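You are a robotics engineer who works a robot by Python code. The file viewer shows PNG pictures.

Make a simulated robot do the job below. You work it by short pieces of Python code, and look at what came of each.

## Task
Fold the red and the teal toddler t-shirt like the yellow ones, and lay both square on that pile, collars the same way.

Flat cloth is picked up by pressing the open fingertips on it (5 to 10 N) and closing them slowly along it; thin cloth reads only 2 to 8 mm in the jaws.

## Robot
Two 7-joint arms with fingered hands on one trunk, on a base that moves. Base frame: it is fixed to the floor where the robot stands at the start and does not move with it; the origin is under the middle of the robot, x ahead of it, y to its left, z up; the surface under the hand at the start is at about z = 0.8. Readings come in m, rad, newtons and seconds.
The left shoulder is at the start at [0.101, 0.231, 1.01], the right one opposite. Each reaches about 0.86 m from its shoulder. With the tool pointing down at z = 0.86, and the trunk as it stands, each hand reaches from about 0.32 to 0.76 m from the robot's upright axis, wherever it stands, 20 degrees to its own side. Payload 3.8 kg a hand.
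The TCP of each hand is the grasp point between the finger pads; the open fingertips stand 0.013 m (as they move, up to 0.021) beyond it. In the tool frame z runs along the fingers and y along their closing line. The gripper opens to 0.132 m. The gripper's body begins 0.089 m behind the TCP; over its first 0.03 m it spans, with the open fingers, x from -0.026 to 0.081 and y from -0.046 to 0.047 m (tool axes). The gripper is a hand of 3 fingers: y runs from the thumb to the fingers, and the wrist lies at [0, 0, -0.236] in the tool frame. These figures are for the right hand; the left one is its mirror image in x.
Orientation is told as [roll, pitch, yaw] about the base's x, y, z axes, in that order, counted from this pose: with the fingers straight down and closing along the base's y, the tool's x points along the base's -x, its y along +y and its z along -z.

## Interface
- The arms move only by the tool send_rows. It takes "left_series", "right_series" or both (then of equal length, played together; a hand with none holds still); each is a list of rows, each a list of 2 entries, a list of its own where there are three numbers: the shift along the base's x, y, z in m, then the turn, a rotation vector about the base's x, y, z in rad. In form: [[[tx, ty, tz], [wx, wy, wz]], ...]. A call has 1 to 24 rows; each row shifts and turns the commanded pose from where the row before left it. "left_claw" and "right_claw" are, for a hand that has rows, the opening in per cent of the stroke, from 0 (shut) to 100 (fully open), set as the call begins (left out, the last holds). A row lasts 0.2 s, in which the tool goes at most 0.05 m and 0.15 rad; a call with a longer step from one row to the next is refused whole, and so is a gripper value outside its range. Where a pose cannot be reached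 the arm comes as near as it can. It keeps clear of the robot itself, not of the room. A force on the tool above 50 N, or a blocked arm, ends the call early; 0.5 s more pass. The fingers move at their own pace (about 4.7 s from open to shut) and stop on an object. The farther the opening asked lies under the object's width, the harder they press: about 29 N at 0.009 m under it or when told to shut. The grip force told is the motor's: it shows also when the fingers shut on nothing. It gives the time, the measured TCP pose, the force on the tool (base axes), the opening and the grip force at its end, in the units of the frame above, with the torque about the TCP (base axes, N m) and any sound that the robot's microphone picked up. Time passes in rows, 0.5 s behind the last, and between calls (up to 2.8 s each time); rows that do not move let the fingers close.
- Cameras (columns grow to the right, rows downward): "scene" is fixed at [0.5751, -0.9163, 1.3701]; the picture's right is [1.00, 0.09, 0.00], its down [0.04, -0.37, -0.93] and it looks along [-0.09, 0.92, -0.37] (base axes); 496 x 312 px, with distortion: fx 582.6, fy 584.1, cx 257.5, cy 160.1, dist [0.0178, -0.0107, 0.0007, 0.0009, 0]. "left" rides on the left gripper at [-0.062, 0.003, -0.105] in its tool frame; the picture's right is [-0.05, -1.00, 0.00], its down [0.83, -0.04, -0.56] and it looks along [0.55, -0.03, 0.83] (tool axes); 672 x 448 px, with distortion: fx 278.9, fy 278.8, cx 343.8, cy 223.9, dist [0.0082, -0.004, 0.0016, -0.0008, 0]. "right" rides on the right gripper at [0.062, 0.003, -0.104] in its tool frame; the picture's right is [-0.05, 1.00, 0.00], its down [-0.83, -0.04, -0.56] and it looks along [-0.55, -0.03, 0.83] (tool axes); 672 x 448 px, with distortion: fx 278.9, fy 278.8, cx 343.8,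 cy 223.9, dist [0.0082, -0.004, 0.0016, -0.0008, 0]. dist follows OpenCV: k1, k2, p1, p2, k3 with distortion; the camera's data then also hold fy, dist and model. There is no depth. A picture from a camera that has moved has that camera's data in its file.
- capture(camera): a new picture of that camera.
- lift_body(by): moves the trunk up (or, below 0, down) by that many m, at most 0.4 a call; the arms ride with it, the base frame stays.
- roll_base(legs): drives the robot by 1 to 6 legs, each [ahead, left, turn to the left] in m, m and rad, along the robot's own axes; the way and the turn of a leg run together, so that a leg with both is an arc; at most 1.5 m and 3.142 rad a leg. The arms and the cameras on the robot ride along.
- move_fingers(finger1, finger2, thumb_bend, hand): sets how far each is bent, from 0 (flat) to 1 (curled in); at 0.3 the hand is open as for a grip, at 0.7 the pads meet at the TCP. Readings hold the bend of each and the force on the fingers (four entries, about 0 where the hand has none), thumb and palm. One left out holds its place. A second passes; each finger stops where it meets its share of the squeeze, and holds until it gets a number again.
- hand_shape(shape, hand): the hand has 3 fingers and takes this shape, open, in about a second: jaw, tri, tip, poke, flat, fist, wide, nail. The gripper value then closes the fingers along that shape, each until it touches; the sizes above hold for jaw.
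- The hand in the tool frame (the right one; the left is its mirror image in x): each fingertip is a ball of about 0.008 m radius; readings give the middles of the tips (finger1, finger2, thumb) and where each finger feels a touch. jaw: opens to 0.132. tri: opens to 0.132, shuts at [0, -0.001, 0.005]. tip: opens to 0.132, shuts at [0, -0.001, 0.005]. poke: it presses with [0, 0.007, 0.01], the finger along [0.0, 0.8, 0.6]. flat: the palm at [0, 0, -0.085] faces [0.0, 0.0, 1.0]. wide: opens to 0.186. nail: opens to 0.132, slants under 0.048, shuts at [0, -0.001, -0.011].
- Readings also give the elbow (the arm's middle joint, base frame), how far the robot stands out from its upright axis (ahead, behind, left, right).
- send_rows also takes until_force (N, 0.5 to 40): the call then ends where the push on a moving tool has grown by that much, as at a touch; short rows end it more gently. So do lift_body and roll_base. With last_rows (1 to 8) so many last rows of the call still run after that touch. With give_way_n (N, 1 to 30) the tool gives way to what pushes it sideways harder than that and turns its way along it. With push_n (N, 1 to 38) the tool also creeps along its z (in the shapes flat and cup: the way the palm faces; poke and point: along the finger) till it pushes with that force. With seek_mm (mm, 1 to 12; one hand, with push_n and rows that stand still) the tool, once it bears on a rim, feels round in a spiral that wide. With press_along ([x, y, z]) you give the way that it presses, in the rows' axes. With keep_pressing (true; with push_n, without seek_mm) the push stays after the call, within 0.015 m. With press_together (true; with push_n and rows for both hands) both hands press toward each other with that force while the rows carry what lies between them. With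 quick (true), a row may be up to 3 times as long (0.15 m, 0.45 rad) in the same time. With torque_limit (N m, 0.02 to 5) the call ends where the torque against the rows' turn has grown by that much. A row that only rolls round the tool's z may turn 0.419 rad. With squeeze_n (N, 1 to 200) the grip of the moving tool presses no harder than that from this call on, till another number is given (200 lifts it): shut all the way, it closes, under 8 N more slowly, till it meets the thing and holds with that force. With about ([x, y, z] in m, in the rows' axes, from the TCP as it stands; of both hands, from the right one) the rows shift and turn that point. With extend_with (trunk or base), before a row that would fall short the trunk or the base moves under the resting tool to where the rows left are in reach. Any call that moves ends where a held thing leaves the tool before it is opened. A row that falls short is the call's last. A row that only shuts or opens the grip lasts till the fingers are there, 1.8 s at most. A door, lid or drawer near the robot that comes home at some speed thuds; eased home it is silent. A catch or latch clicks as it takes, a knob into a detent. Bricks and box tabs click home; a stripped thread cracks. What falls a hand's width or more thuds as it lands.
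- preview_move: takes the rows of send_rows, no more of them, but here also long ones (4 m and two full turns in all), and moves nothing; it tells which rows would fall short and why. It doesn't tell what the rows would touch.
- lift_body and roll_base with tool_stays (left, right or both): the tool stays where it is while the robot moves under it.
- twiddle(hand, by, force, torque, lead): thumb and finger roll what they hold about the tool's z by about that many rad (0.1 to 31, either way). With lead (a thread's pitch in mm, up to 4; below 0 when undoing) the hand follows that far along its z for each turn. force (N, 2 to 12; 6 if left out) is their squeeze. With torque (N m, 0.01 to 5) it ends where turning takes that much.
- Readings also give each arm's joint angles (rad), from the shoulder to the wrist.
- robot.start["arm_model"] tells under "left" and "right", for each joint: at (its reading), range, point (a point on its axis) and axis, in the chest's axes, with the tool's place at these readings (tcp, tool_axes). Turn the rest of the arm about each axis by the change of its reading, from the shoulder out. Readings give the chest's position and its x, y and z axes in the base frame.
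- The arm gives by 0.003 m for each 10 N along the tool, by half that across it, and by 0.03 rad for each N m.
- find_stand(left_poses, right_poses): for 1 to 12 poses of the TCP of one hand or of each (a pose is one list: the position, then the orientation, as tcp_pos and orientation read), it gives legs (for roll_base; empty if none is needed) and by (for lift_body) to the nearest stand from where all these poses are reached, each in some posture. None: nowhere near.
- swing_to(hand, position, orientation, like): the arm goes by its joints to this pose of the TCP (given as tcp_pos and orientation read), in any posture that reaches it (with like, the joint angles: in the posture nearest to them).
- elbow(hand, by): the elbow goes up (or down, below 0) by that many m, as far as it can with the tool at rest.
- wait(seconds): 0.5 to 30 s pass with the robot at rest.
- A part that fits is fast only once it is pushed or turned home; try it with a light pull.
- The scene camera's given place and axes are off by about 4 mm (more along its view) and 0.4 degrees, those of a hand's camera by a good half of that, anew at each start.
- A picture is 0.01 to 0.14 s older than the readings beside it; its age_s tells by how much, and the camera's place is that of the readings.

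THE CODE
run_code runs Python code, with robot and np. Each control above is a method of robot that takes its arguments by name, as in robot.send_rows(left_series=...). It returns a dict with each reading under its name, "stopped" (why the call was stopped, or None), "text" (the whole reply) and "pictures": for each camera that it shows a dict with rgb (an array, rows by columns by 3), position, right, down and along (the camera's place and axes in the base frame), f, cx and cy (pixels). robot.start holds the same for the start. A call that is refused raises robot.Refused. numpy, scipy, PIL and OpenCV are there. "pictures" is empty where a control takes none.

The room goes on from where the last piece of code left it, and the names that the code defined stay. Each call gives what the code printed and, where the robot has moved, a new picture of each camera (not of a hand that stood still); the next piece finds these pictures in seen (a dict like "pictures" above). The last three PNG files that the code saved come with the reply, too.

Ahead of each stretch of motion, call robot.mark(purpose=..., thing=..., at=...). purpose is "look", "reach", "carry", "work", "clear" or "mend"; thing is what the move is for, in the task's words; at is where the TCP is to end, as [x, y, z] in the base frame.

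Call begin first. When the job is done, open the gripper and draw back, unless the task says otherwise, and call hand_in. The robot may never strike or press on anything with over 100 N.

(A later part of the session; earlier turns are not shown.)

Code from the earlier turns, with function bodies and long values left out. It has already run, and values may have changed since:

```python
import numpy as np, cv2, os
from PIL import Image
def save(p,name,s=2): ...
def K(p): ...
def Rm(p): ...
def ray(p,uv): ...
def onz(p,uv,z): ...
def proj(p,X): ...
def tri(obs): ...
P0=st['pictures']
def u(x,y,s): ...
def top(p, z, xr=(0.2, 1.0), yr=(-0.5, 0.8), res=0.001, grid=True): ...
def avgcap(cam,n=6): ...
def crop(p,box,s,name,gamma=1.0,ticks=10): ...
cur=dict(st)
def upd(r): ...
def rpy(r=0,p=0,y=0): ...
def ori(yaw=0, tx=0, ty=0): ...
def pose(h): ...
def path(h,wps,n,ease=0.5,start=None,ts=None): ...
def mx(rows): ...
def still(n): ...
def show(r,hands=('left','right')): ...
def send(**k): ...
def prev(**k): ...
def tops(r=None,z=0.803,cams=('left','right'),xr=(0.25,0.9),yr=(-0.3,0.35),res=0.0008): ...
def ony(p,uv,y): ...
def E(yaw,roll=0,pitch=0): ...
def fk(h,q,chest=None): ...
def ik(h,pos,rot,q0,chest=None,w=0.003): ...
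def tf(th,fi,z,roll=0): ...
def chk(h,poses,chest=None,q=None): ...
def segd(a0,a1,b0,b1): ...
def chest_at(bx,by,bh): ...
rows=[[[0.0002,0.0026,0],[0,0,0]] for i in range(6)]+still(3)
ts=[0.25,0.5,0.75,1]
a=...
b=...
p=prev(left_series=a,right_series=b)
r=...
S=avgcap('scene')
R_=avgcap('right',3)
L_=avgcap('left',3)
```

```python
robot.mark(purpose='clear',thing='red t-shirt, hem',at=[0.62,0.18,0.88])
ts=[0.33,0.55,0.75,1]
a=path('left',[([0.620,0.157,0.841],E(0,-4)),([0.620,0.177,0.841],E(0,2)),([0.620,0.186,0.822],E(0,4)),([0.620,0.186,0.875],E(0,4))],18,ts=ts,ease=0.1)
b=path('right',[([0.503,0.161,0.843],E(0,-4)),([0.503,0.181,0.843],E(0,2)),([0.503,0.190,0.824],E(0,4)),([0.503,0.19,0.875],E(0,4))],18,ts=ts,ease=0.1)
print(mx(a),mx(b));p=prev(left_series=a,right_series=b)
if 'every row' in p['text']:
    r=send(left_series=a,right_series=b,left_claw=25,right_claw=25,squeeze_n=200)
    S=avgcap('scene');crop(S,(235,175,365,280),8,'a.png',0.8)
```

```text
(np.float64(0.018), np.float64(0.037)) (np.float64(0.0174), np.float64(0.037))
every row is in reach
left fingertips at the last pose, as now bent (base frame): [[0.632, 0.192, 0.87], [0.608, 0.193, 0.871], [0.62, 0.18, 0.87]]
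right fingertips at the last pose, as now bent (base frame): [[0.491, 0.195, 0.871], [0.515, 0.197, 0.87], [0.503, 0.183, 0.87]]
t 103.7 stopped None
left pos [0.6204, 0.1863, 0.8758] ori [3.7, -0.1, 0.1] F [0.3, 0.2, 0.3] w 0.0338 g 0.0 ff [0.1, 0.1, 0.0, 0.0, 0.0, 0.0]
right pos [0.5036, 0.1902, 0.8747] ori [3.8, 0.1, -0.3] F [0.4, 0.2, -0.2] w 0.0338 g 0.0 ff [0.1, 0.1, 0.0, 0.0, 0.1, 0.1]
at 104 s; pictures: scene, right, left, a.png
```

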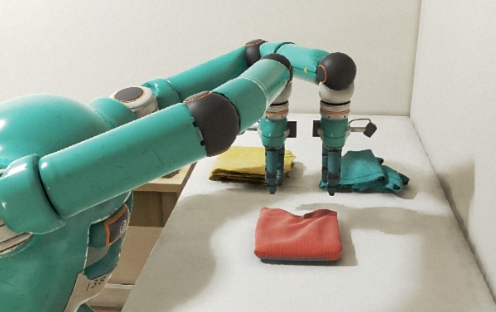

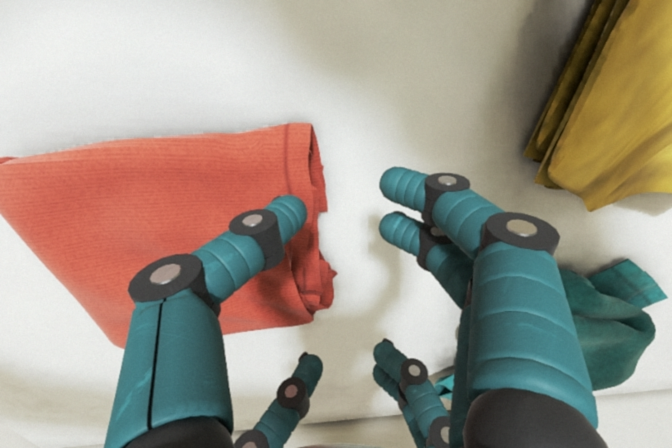

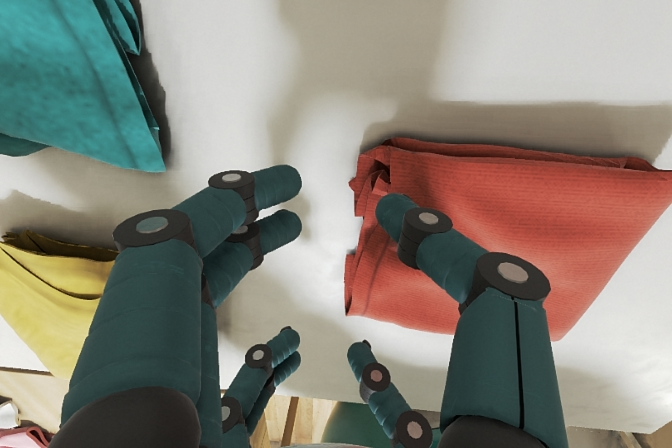

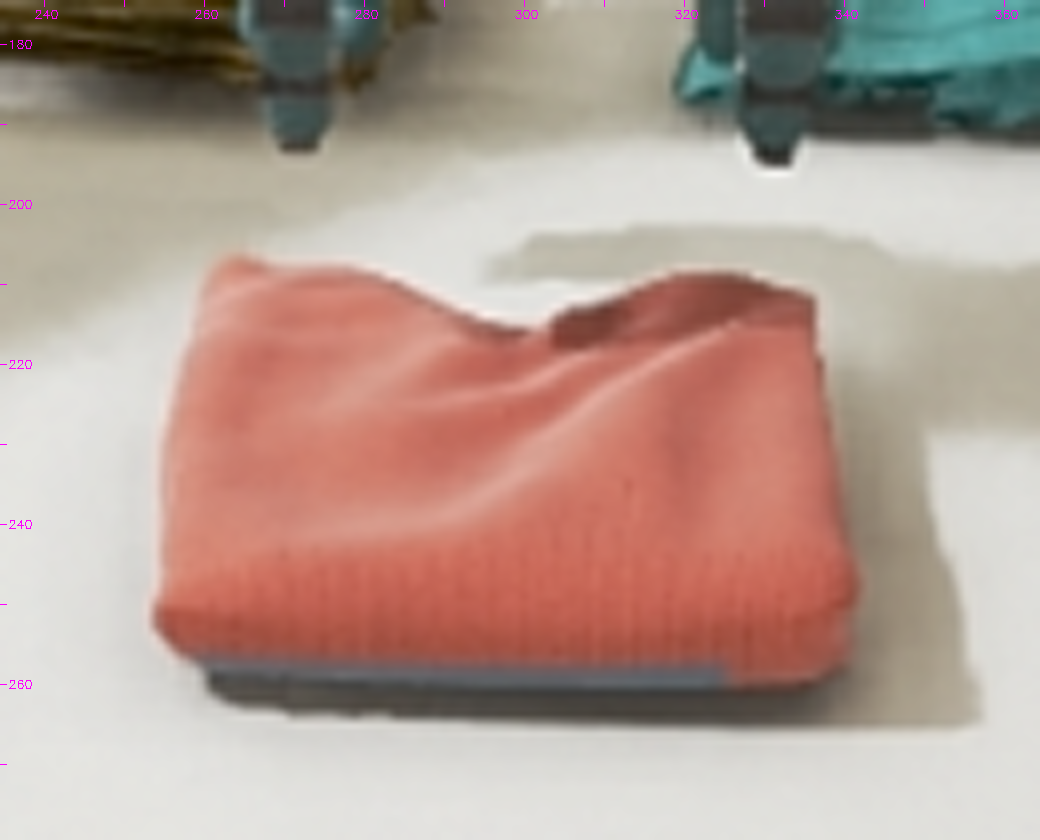

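```python
robot.mark(purpose='reach',thing='red t-shirt, folded packet',at=[0.56,0.006,0.834])
a=path('left',[([0.60,0.12,0.905],E(0,12)),([0.563,0.0,0.895],E(0,30)),([0.56,-0.012,0.868],E(0,33))],16,ts=[0.3,0.8,1])
b=path('right',[([0.46,0.05,0.93],E(10,2)),([0.41,-0.19,0.96],E(30,0))],16,ts=[0.3,1],ease=0.3)
print(mx(a),mx(b));p=prev(left_series=a,right_series=b)
if 'every row' in p['text']:
    r=send(left_series=a,right_series=b,left_claw=44)
    L_=avgcap('left',3);S=avgcap('scene');crop(S,(235,175,365,280),8,'a.png',0.8)
    Image.fromarray(top(L_,0.82,(0.4,0.7),(-0.1,0.25),0.0005)).save('b.png')
```

```text
(np.float64(0.0243), np.float64(0.05)) (np.float64(0.032), np.float64(0.04))
every row is in reach
left fingertips at the last pose, as now bent (base frame): [[0.572, 0.011, 0.877], [0.548, 0.012, 0.877], [0.56, -0.032, 0.85]]
right fingertips at the last pose, as now bent (base frame): [[0.387, -0.174, 0.955], [0.408, -0.162, 0.955], [0.422, -0.212, 0.956]]
t 107.3 stopped None
left pos [0.5597, -0.0116, 0.8677] ori [33.0, -0.2, 0.3] F [0.0, 0.0, 0.3] w 0.0572 g 0.1 ff [0.0, 0.0, 0.0, 0.1, 0.1, 0.0]
right pos [0.4097, -0.1905, 0.9602] ori [0.1, -0.2, 30.0] F [0.1, 0.0, 0.0] w 0.0338 g 0.1 ff [0.0, 0.0, 0.0, 0.0, 0.0, 0.1]
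at 107 s; pictures: scene, right, left, a.png, b.png
```

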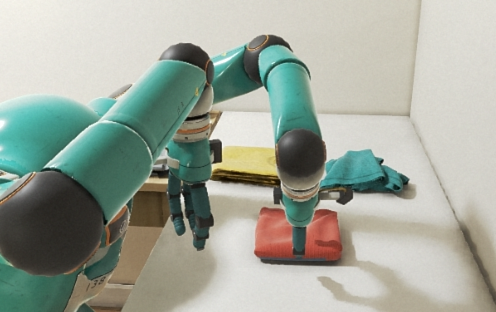

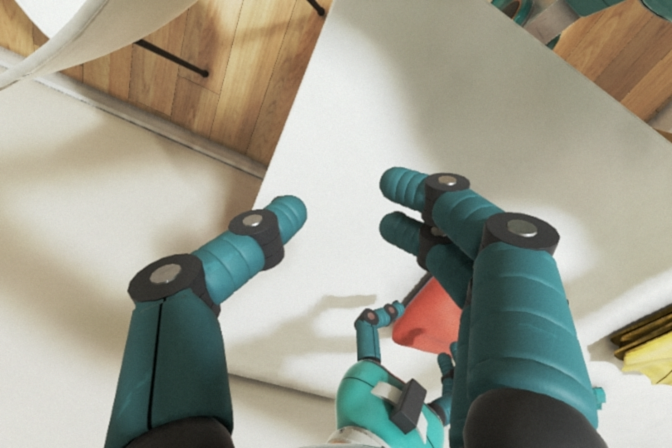

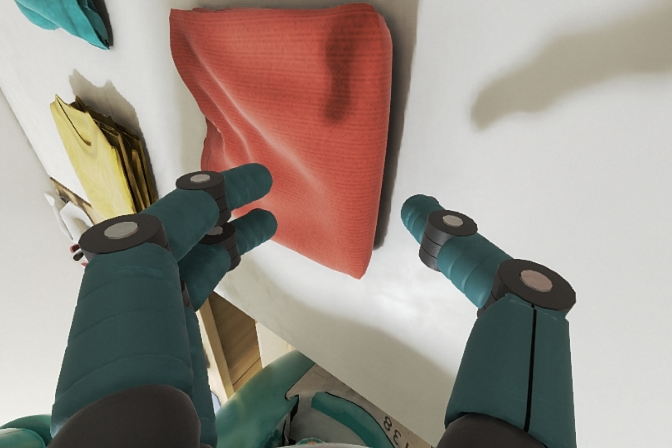

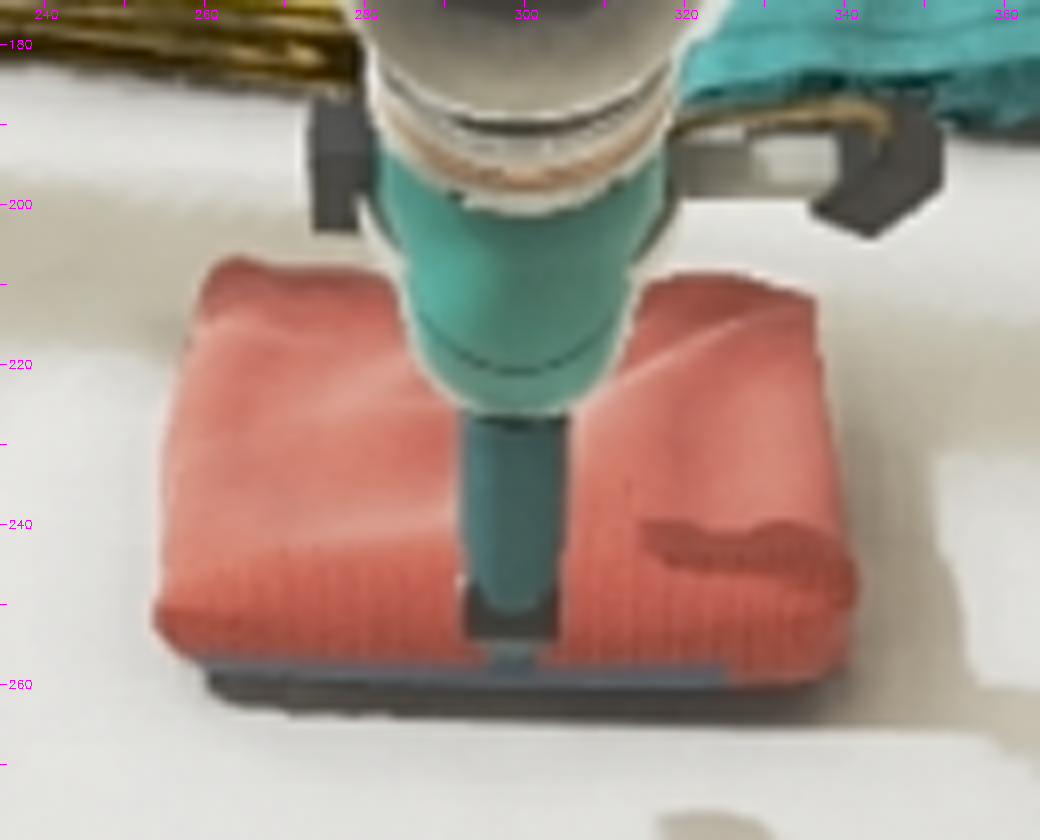

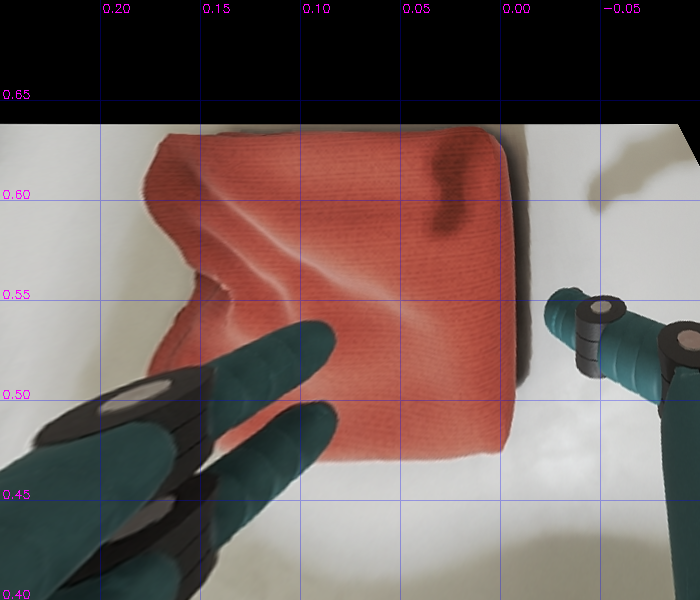

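```python
r=send(left_series=path('left',[([0.557,0.002,0.839],E(0,33))],3))
r=send(left_series=[[[0,0,-0.0018],[0,0,0]]]*6,until_force=1.5)
p,o=pose('left');print(r['left_fingertips'])
if r['stopped']:
    robot.mark(purpose='work',thing='red t-shirt, grip the fold',at=[0.557,0.026,0.819])
    a=[[[0,0.002,0.0008],[0,0,0]]]+[[[0,0.0023,-0.00145],[0,0,0]] for i in range(10)]+still(2)
    r=send(left_series=a,left_claw=0,squeeze_n=12);print(r['left_fingertips'])
    S=avgcap('scene');crop(S,(235,175,365,280),8,'a.png',0.8)
```

```text
t 108.3 stopped None
left pos [0.5574, 0.0017, 0.8392] ori [33.1, -0.2, -0.2] F [0.5, 0.2, 0.3] w 0.0572 g 0.0 ff [0.0, 0.0, 0.0, 0.0, 0.1, 0.0]
right pos [0.4099, -0.1902, 0.9601] ori [0.0, -0.1, 29.9] F [0.2, 0.1, -0.1] w 0.0338 g 0.1 ff [0.1, 0.0, 0.0, 0.1, 0.0, 0.1]
t 109.8 stopped stopped in row 5 (left hand): the force on the tool changed by as much as was asked; the commanded pose now lies on the row's line, as far along as the tool got
left pos [0.5573, 0.0011, 0.8332] ori [33.0, -0.2, -0.2] F [0.0, 0.4, 1.1] w 0.0576 g 0.0 ff [0.0, 0.0, 0.0, 0.1, 0.8, 0.0]
right pos [0.4098, -0.1902, 0.9601] ori [0.0, -0.1, 29.9] F [0.2, 0.1, -0.1] w 0.0338 g 0.1 ff [0.1, 0.0, 0.0, 0.0, 0.1, 0.0]
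[[-0.0122, 0.0362, 0.0043], [0.0118, 0.0358, 0.0043], [0.0, -0.0384, 0.0042]]
t 112.9 stopped None
left pos [0.5572, 0.0266, 0.8208] ori [33.1, -0.2, -0.2] F [0.3, 0.1, 3.0] w 0.0 g 12.2 ff [0.1, 0.1, 0.1, 0.0, 0.1, 0.1]
right pos [0.4097, -0.1902, 0.9601] ori [0.0, -0.1, 29.9] F [0.1, 0.1, -0.1] w 0.0338 g 0.1 ff [0.0, 0.0, 0.0, 0.1, 0.0, 0.1]
[[-0.0116, 0.003, 0.0066], [0.0119, 0.0056, 0.0066], [-0.0004, -0.0107, 0.0057]]
at 113 s; pictures: scene, left, a.png
```

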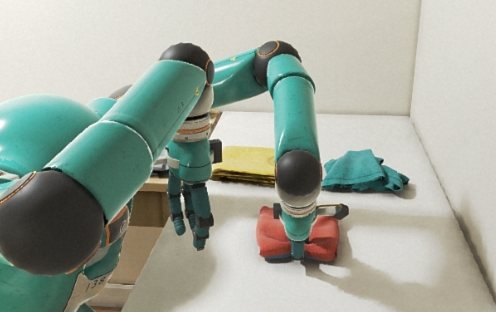

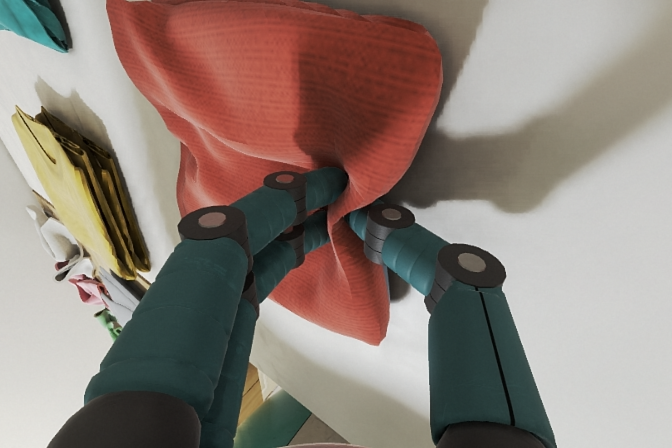

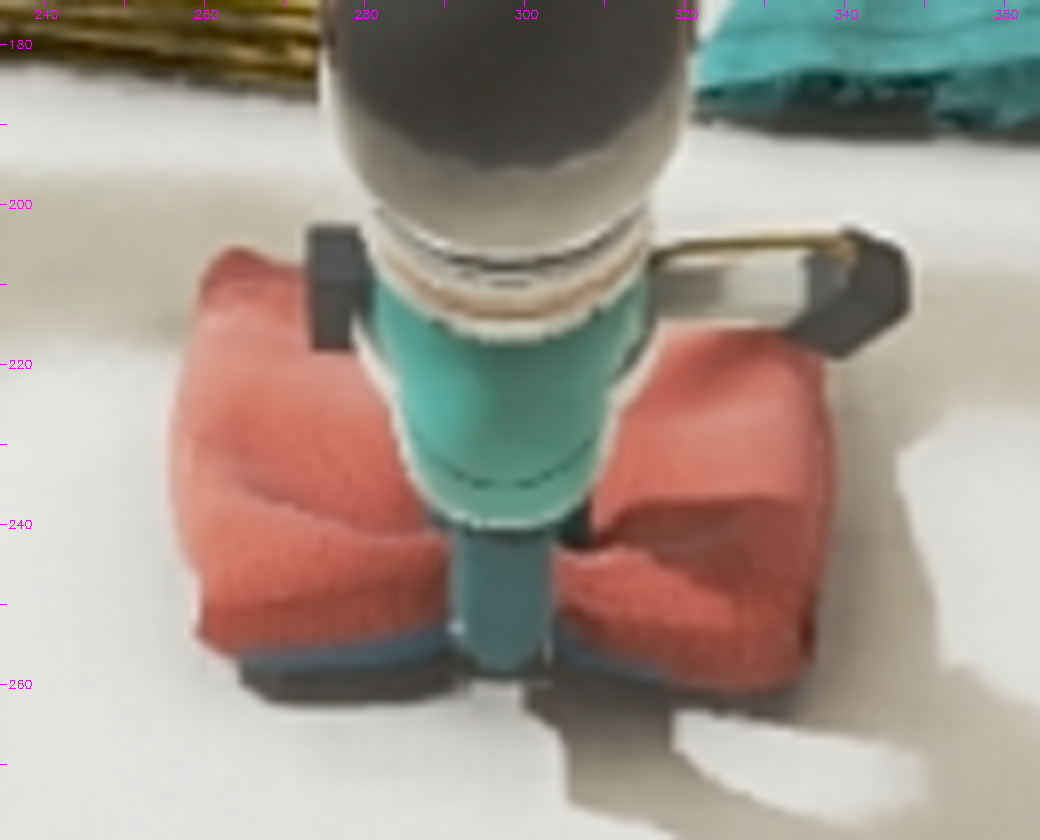

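```python
robot.mark(purpose='carry',thing='red t-shirt to the pile',at=[0.55,0.2,1.04])
a=path('left',[([0.557,0.06,0.91],E(0,22)),([0.557,0.135,0.985],E(5,6)),([0.55,0.20,1.04],E(25,-6))],20,ts=[0.33,0.68,1])
print(mx(a));p=prev(left_series=a)
if 'every row' in p['text']:
    r=send(left_series=a)
    S=avgcap('scene');crop(S,(215,60,400,280),4,'a.png',0.8)
```

```text
(np.float64(0.0204), np.float64(0.074))
every row is in reach
left fingertips at the last pose, as now bent (base frame): [[0.559, 0.208, 1.033], [0.537, 0.2, 1.032], [0.554, 0.191, 1.035]]
t 117.6 stopped None
left pos [0.5505, 0.2007, 1.0388] ori [-5.7, 0.4, 24.9] F [0.2, -0.1, -0.3] w 0.0 g 12.0 ff [0.0, 0.0, 0.0, 0.0, 0.0, 0.0]
right pos [0.41, -0.1901, 0.9601] ori [0.0, -0.1, 29.9] F [0.0, -0.1, -0.2] w 0.0338 g 0.0 ff [0.1, 0.0, 0.1, 0.0, 0.1, 0.0]
at 118 s; pictures: scene, left, a.png
```

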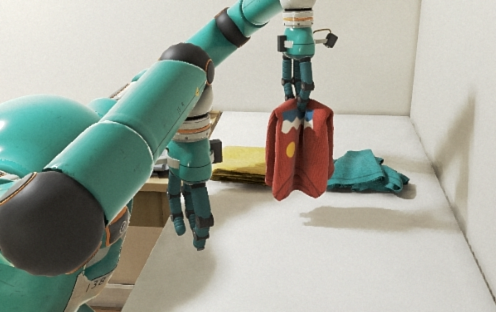

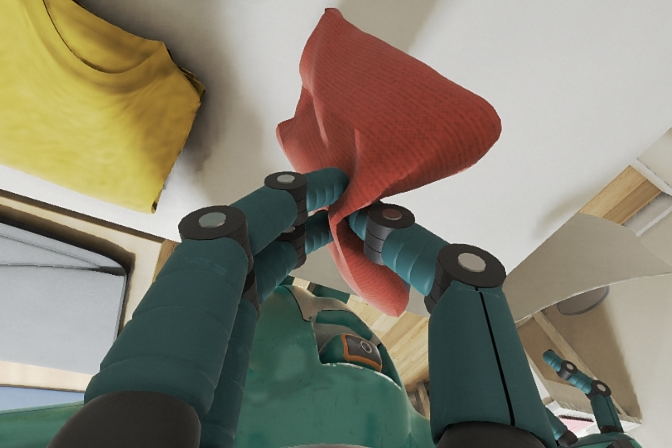

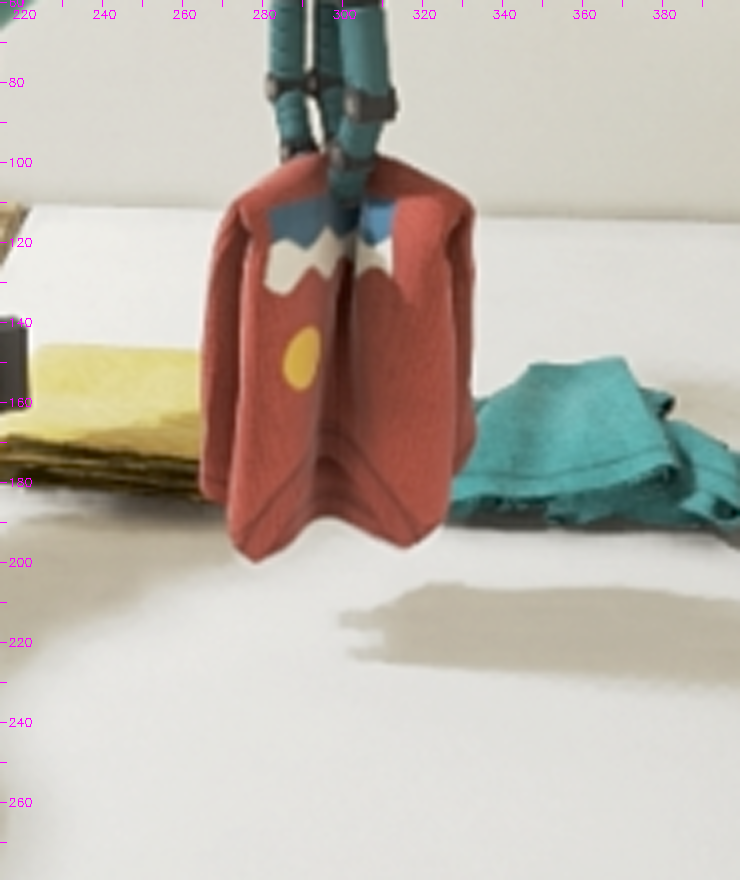

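```python
def leg_to(bx,by,bh):
    x0,y0,h0=cur['robot x, y, heading']; d=np.array([bx-x0,by-y0]); dh=bh-h0
    # arc: the way is given along the robot's own axes while it turns
    hm=h0+dh/2; k=1 if abs(dh)<1e-3 else (dh/2)/np.sin(dh/2)
    return [float(k*(d[0]*np.cos(hm)+d[1]*np.sin(hm))),float(k*(-d[0]*np.sin(hm)+d[1]*np.cos(hm))),float(dh)]
robot.mark(purpose='carry',thing='red t-shirt to the pile',at=[0.43,0.402,1.0])
leg=leg_to(-0.06,0.0,0.2);print(leg)
r=upd(robot.roll_base(legs=[leg]));show(r);print(r['robot x, y, heading'])
a=path('left',[([0.42,0.402,1.03],E(86,-42))],12)
print(mx(a));p=prev(left_series=a)
chk('left',[([0.42,0.402,1.03],E(86,-42)),([0.41,0.402,0.95],E(86,-45)),([0.378,0.407,0.86],E(86,-42))])
if 'every row' in p['text']:
    r=send(left_series=a)
    S=avgcap('scene');crop(S,(150,40,400,240),4,'a.png',0.8)
```

```text
[-0.1327662288024009, 0.005160027103591463, 0.345]
t 119.9 stopped None
left pos [0.3238, 0.3497, 1.0389] ori [-6.0, 0.3, 44.4] F [0.2, 0.1, -0.4] w 0.0 g 12.6 ff [0.0, 0.0, 0.0, 0.0, 0.0, 0.0]
right pos [0.3227, -0.0652, 0.9601] ori [0.0, -0.1, 49.5] F [0.2, 0.1, -0.2] w 0.0338 g 0.1 ff [0.0, 0.0, 0.0, 0.2, 0.1, 0.1]
[-0.0585, 0.0013, 0.201]
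(np.float64(0.0117), np.float64(0.101))
every row is in reach
left fingertips at the last pose, as now bent (base frame): [[0.421, 0.414, 1.025], [0.42, 0.39, 1.022], [0.43, 0.401, 1.033]]
left [0.42  0.402 1.03 ] q [ 2.62  1.84 -1.5   2.06 -1.46  1.24  0.56] err 0.0001 sw 0.371 elbow [0.02 0.56 1.1 ]
left [0.41  0.402 0.95 ] q [ 2.49  1.97 -1.62  2.27 -1.67  1.    0.67] err 0.0000 sw 0.317 elbow [-0.01  0.56  1.08]
left [0.378 0.407 0.86 ] q [ 2.36  2.05 -1.77  2.4  -1.89  0.84  0.76] err 0.0000 sw 0.281 elbow [-0.04  0.56  1.07]
t 122.9 stopped None
left pos [0.419, 0.4026, 1.0303] ori [-42.1, 0.0, 86.0] F [0.1, 0.4, -0.5] w 0.0 g 11.9 ff [0.0, 0.0, 0.1, 0.1, 0.0, 0.0]
right pos [0.3222, -0.0651, 0.9602] ori [0.0, -0.1, 49.6] F [0.2, 0.1, -0.1] w 0.0338 g 0.0 ff [0.0, 0.0, 0.0, 0.0, 0.0, 0.1]
at 123 s; pictures: scene, right, left, a.png
```

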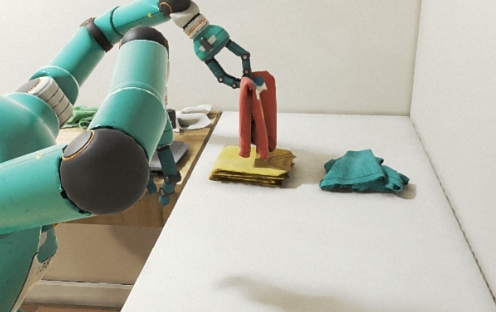

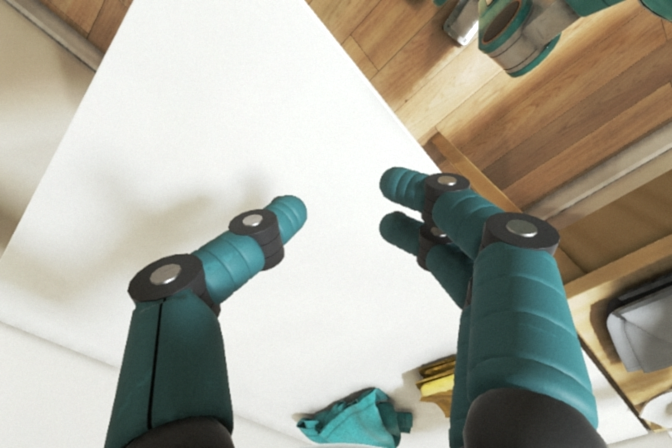

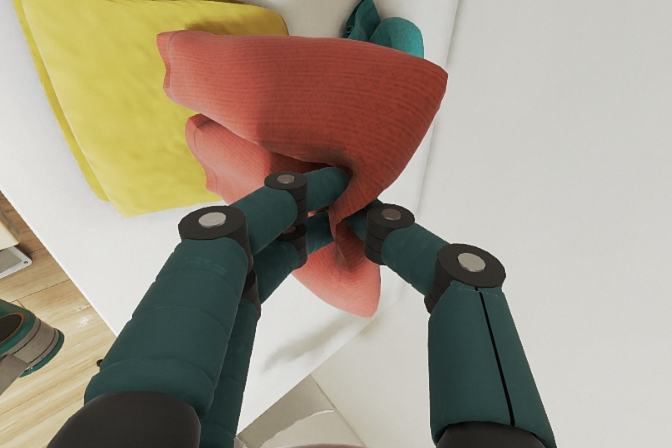

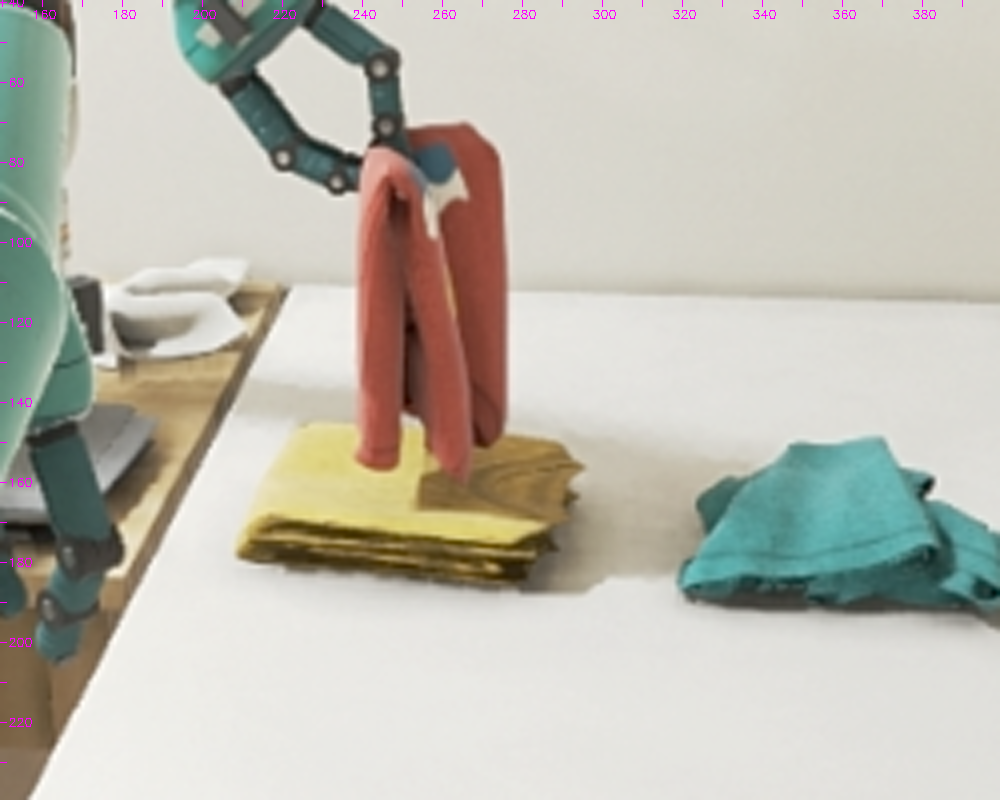

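```python
L_=avgcap('left',3)
Image.fromarray(top(L_,0.835,(0.28,0.62),(0.25,0.56),0.0004)).save('b.png')
print('hem',ony(S,(243,156),0.335).round(3),'collar',ony(S,(264,160),0.35).round(3),ony(S,(272,151),0.44).round(3))
print(tri([(S,(243,156)),(L_,(215,195))]))
Image.fromarray(top(P0['left'],0.836,(0.28,0.62),(0.25,0.56),0.0004)).save('c.png')
```

```text
hem [0.423 0.335 0.874] collar [0.47  0.35  0.859] [0.483 0.44  0.848]
(array([0.4166269 , 0.34323189, 0.8692668 ]), [array([-2.1,  0.4]), array([ 5.6, -2.5])])
at 124 s; pictures: b.png, c.png
```

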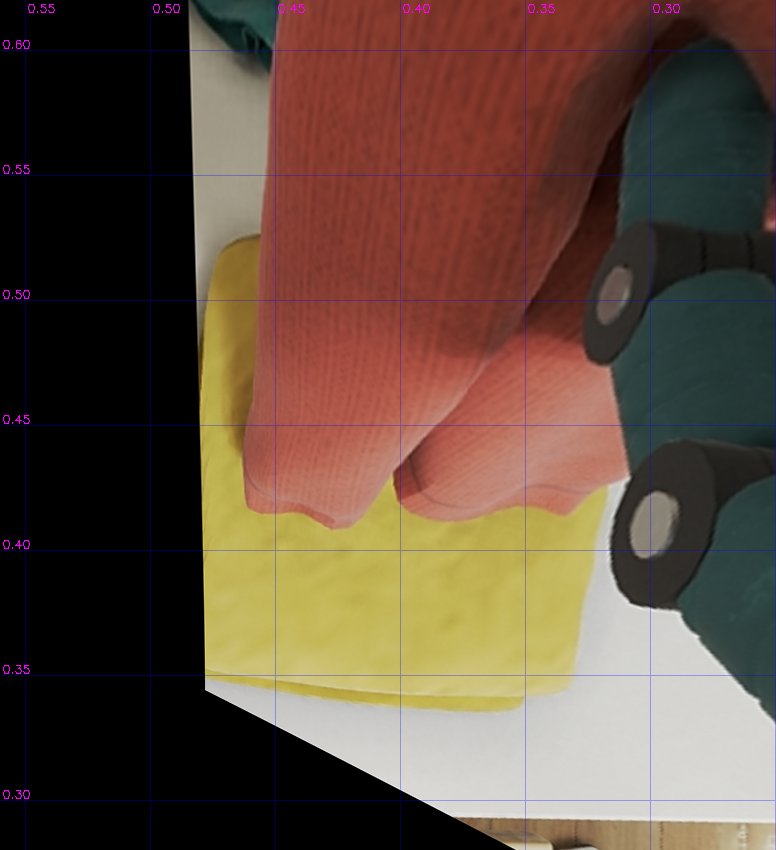

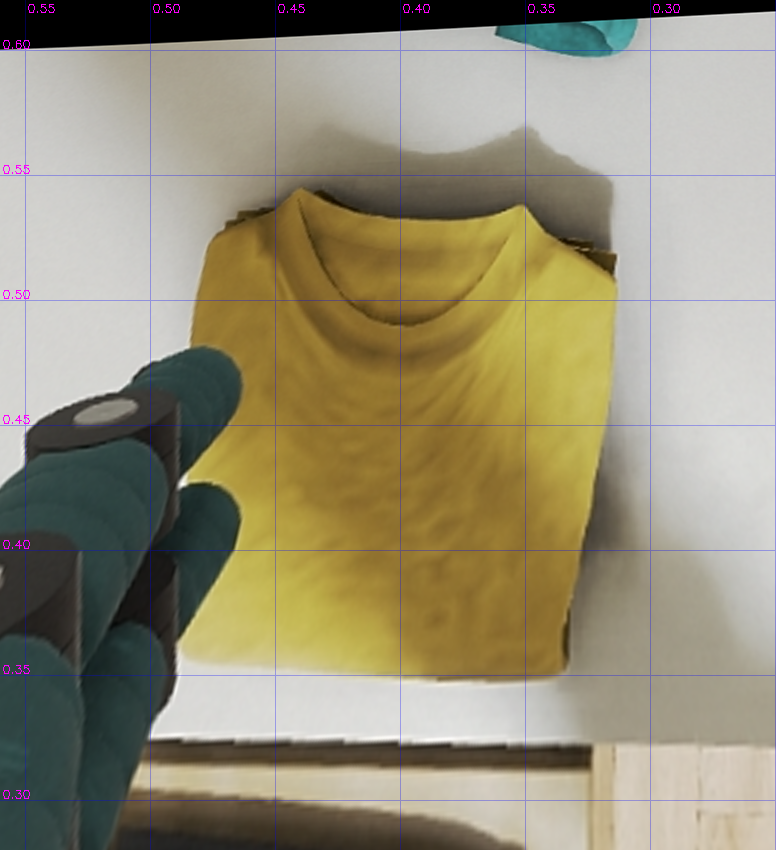

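```python
robot.mark(purpose='carry',thing='red t-shirt onto the pile',at=[0.376,0.408,0.862])
a=path('left',[([0.505,0.397,1.035],E(86,-35)),([0.515,0.396,1.008],E(86,-35)),([0.48,0.399,0.985],E(86,-38)),([0.435,0.403,0.955],E(86,-42))],20,ts=[0.35,0.5,0.72,1],ease=0.3)
print(mx(a));p=prev(left_series=a)
if 'every row' in p['text']:
    r=send(left_series=a)
    S=avgcap('scene');crop(S,(170,60,370,210),6,'a.png',0.8)
```

```text
(np.float64(0.0137), np.float64(0.02))
every row is in reach
left fingertips at the last pose, as now bent (base frame): [[0.437, 0.414, 0.949], [0.436, 0.391, 0.947], [0.446, 0.402, 0.958]]
t 128.6 stopped None
left pos [0.4351, 0.4023, 0.9547] ori [-41.6, -0.1, 86.1] F [0.3, 0.4, -0.3] w 0.0 g 12.2 ff [0.0, 0.0, 0.0, 0.0, 0.1, 0.1]
right pos [0.3223, -0.0652, 0.9602] ori [0.0, -0.1, 49.5] F [0.1, 0.0, -0.2] w 0.0338 g 0.1 ff [0.0, 0.0, 0.0, 0.0, 0.0, 0.0]
at 129 s; pictures: scene, left, a.png
```

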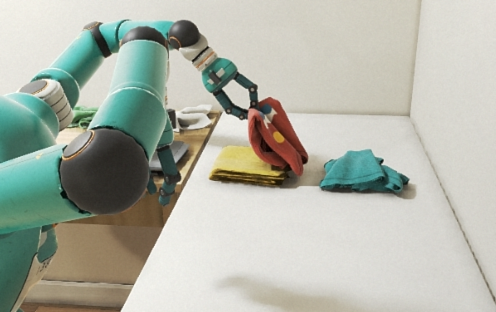

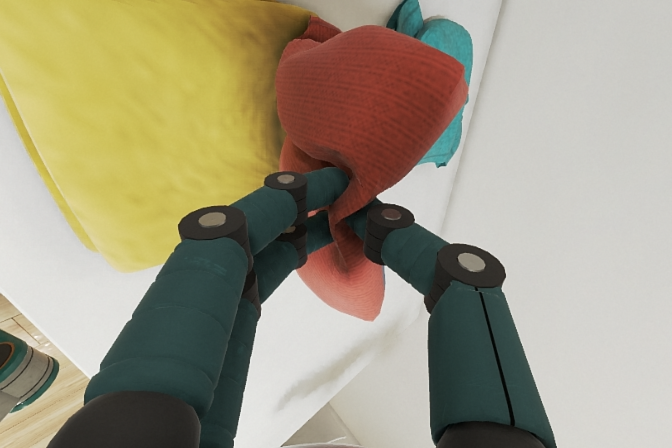

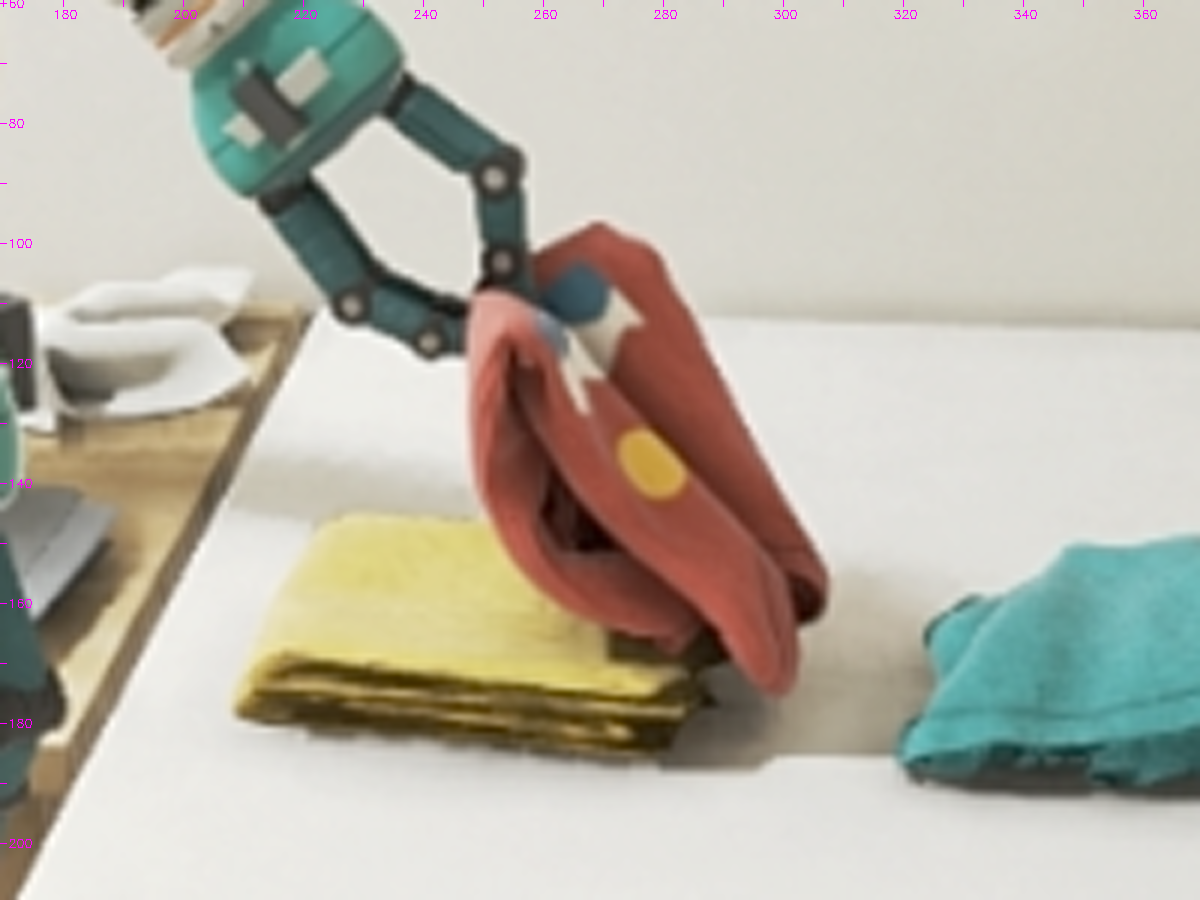

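```python
a=path('left',[([0.395,0.406,0.91],E(86,-42)),([0.374,0.408,0.858],E(86,-42))],10,ease=0.3)
print(mx(a));p=prev(left_series=a)
if 'every row' in p['text']:
    r=send(left_series=a)
    S=avgcap('scene');crop(S,(170,80,370,210),6,'a.png',0.8)
```

```text
(np.float64(0.0131), np.float64(0.002))
every row is in reach
left fingertips at the last pose, as now bent (base frame): [[0.376, 0.42, 0.853], [0.374, 0.396, 0.85], [0.385, 0.408, 0.861]]
t 131.5 stopped None
left pos [0.3733, 0.4079, 0.8583] ori [-42.2, 0.0, 86.0] F [0.1, 0.4, 0.8] w 0.0 g 12.7 ff [0.0, 0.1, 0.0, 0.0, 0.0, 0.0]
right pos [0.3222, -0.0652, 0.9604] ori [0.0, -0.2, 49.5] F [0.0, 0.1, -0.1] w 0.0338 g 0.1 ff [0.1, 0.0, 0.0, 0.0, 0.0, 0.1]
at 132 s; pictures: scene, left, a.png
```

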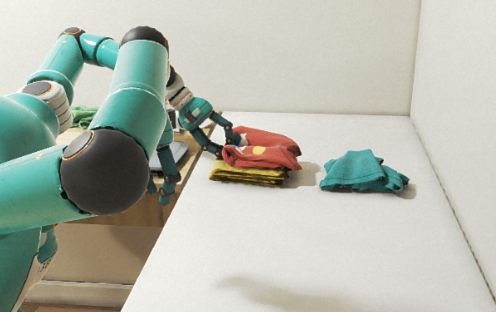

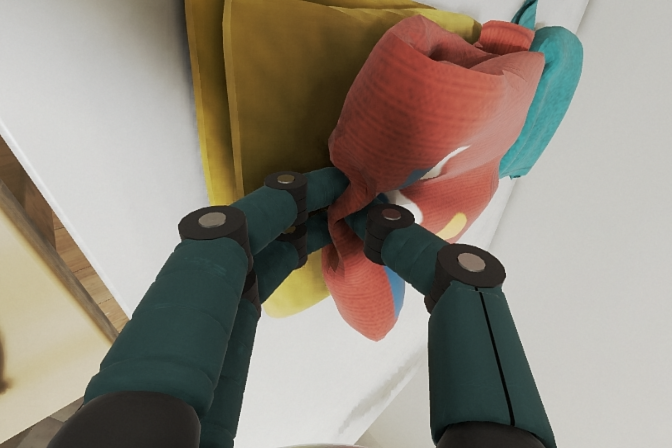

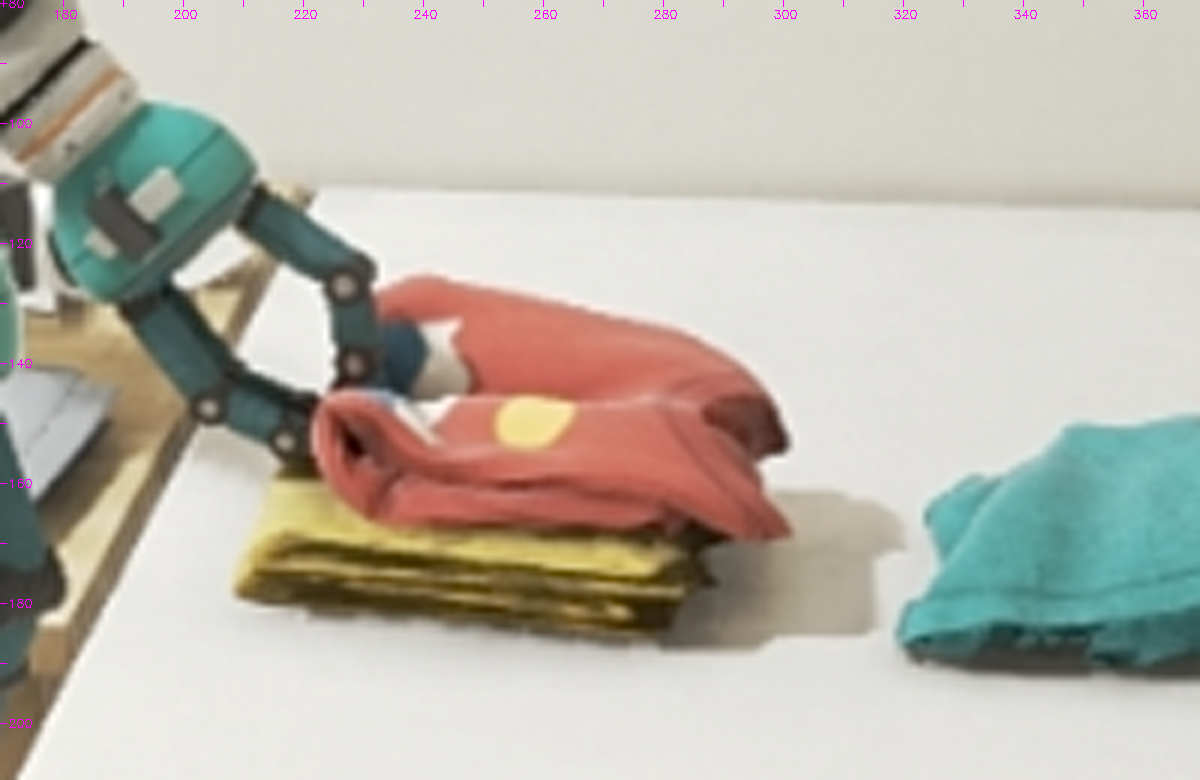

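```python
r=send(left_series=path('left',[([0.355,0.409,0.859],E(86,-42))],3))
robot.mark(purpose='clear',thing='red t-shirt on the pile',at=[0.40,0.405,0.97])
a=path('left',[([0.357,0.409,0.868],E(86,-42)),([0.335,0.41,0.885],E(86,-36)),([0.35,0.41,0.945],E(70,-22)),([0.42,0.404,0.97],E(30,0))],22,ts=[0.22,0.4,0.62,1],ease=0.1)
print(mx(a));p=prev(left_series=a)
if 'every row' in p['text']:
    r=send(left_series=a,left_claw=45,squeeze_n=200)
    S=avgcap('scene');crop(S,(170,80,370,210),6,'a.png',0.8)
    L_=avgcap('left',3)
    Image.fromarray(top(L_,0.855,(0.28,0.62),(0.25,0.56),0.0004)).save('b.png')
```

```text
t 132.8 stopped None
left pos [0.3561, 0.4093, 0.8593] ori [-42.2, 0.0, 86.1] F [0.7, 0.4, 0.6] w 0.0 g 12.1 ff [0.0, 0.1, 0.1, 0.0, 0.0, 0.0]
right pos [0.3222, -0.0652, 0.9602] ori [0.0, -0.1, 49.5] F [0.1, 0.1, 0.0] w 0.0338 g 0.1 ff [0.0, 0.0, 0.0, 0.0, 0.0, 0.1]
(np.float64(0.0167), np.float64(0.098))
every row is in reach
left fingertips at the last pose, as now bent (base frame): [[0.429, 0.413, 0.965], [0.407, 0.403, 0.963], [0.425, 0.396, 0.965]]
t 137.7 stopped None
left pos [0.4206, 0.404, 0.9695] ori [0.0, 0.5, 30.0] F [0.4, 0.0, 0.0] w 0.0601 g 0.1 ff [0.0, 0.1, 0.0, 0.0, 0.0, 0.0]
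right pos [0.3226, -0.0654, 0.9601] ori [0.0, -0.1, 49.6] F [0.2, -0.1, -0.4] w 0.0338 g 0.0 ff [0.0, 0.1, 0.0, 0.0, 0.1, 0.0]
at 138 s; pictures: scene, left, a.png, b.png
```

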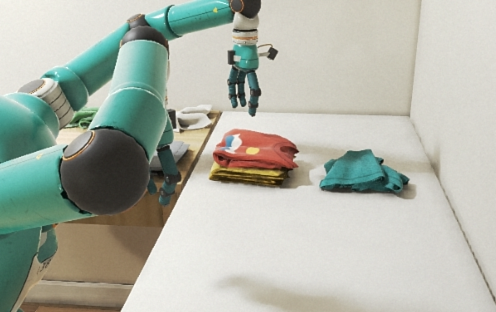

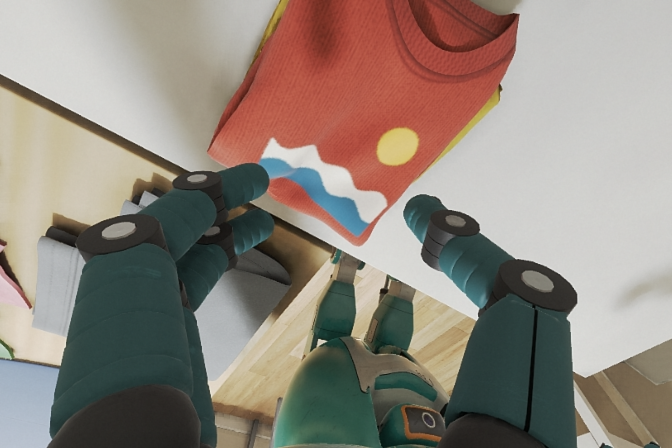

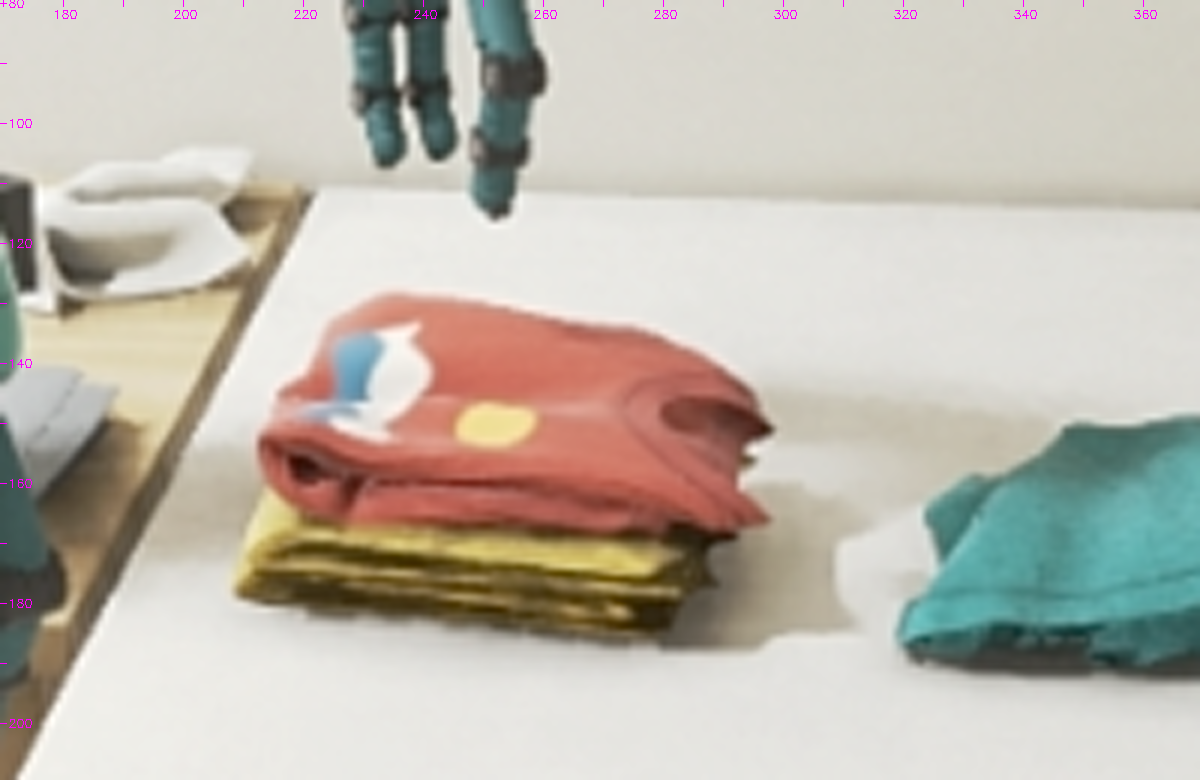

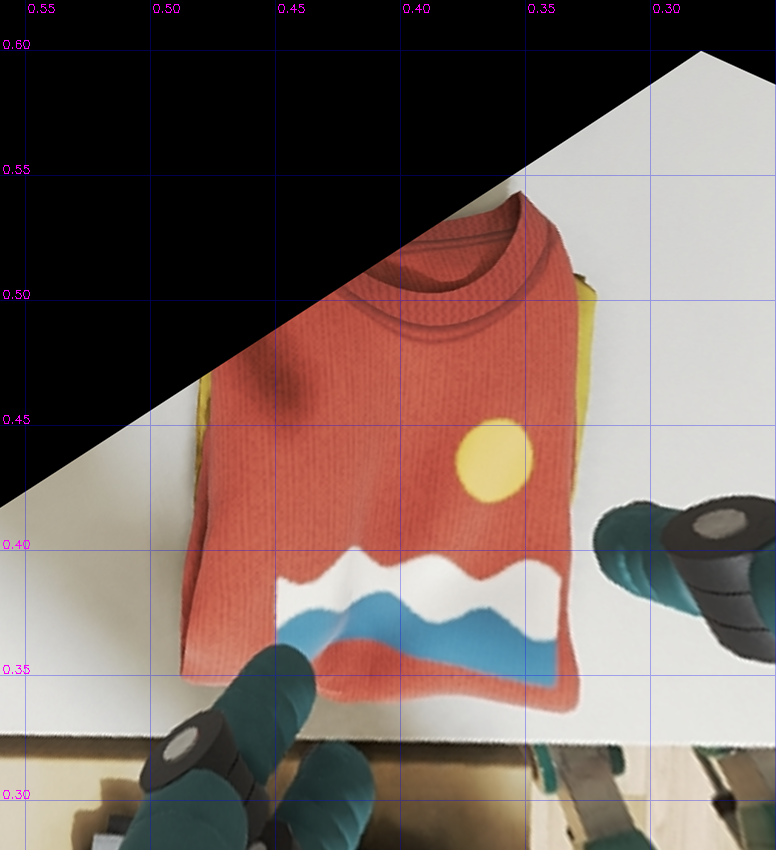

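```python
print(ony(S,(238,128),0.47).round(3),ony(S,(275,134),0.46).round(3),ony(S,(218,150),0.345).round(3))
robot.mark(purpose='work',thing='red t-shirt, press flat on the pile',at=[0.385,0.412,0.86])
a=path('left',[([0.388,0.412,0.925],E(-2,0)),([0.385,0.412,0.885],E(-4,0))],9)
r=send(left_series=a,left_claw=66)
r=send(left_series=[[[0,0,-0.004],[0,0,0]]]*12,until_force=4)
S=avgcap('scene');crop(S,(170,80,370,210),6,'a.png',0.8);print(r['left_moment'])
```

```text
[0.394 0.47  0.896] [0.489 0.46  0.886] [0.363 0.345 0.883]
t 139.8 stopped None
left pos [0.3838, 0.4121, 0.8848] ori [0.0, -0.1, -4.4] F [0.4, 0.1, 0.1] w 0.0842 g 0.1 ff [0.1, 0.0, 0.1, 0.0, 0.0, 0.1]
right pos [0.3223, -0.0652, 0.9602] ori [0.0, -0.1, 49.5] F [0.2, -0.1, -0.2] w 0.0338 g 0.1 ff [0.0, 0.0, 0.0, 0.0, 0.0, 0.1]
t 141.9 stopped stopped in row 8 (left hand): the force on the tool changed by as much as was asked; the commanded pose now lies on the row's line, as far along as the tool got
left pos [0.3844, 0.412, 0.8627] ori [0.1, -0.2, -4.3] F [0.6, 0.3, 3.3] w 0.0871 g 0.0 ff [0.0, 0.1, 0.0, 0.0, 0.0, 0.0]
right pos [0.3223, -0.0651, 0.9601] ori [0.0, -0.1, 49.5] F [0.3, 0.0, -0.1] w 0.0338 g 0.1 ff [0.0, 0.1, 0.0, 0.0, 0.1, 0.0]
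[0.03, 0.04, -0.02]
at 142 s; pictures: scene, left, a.png
```

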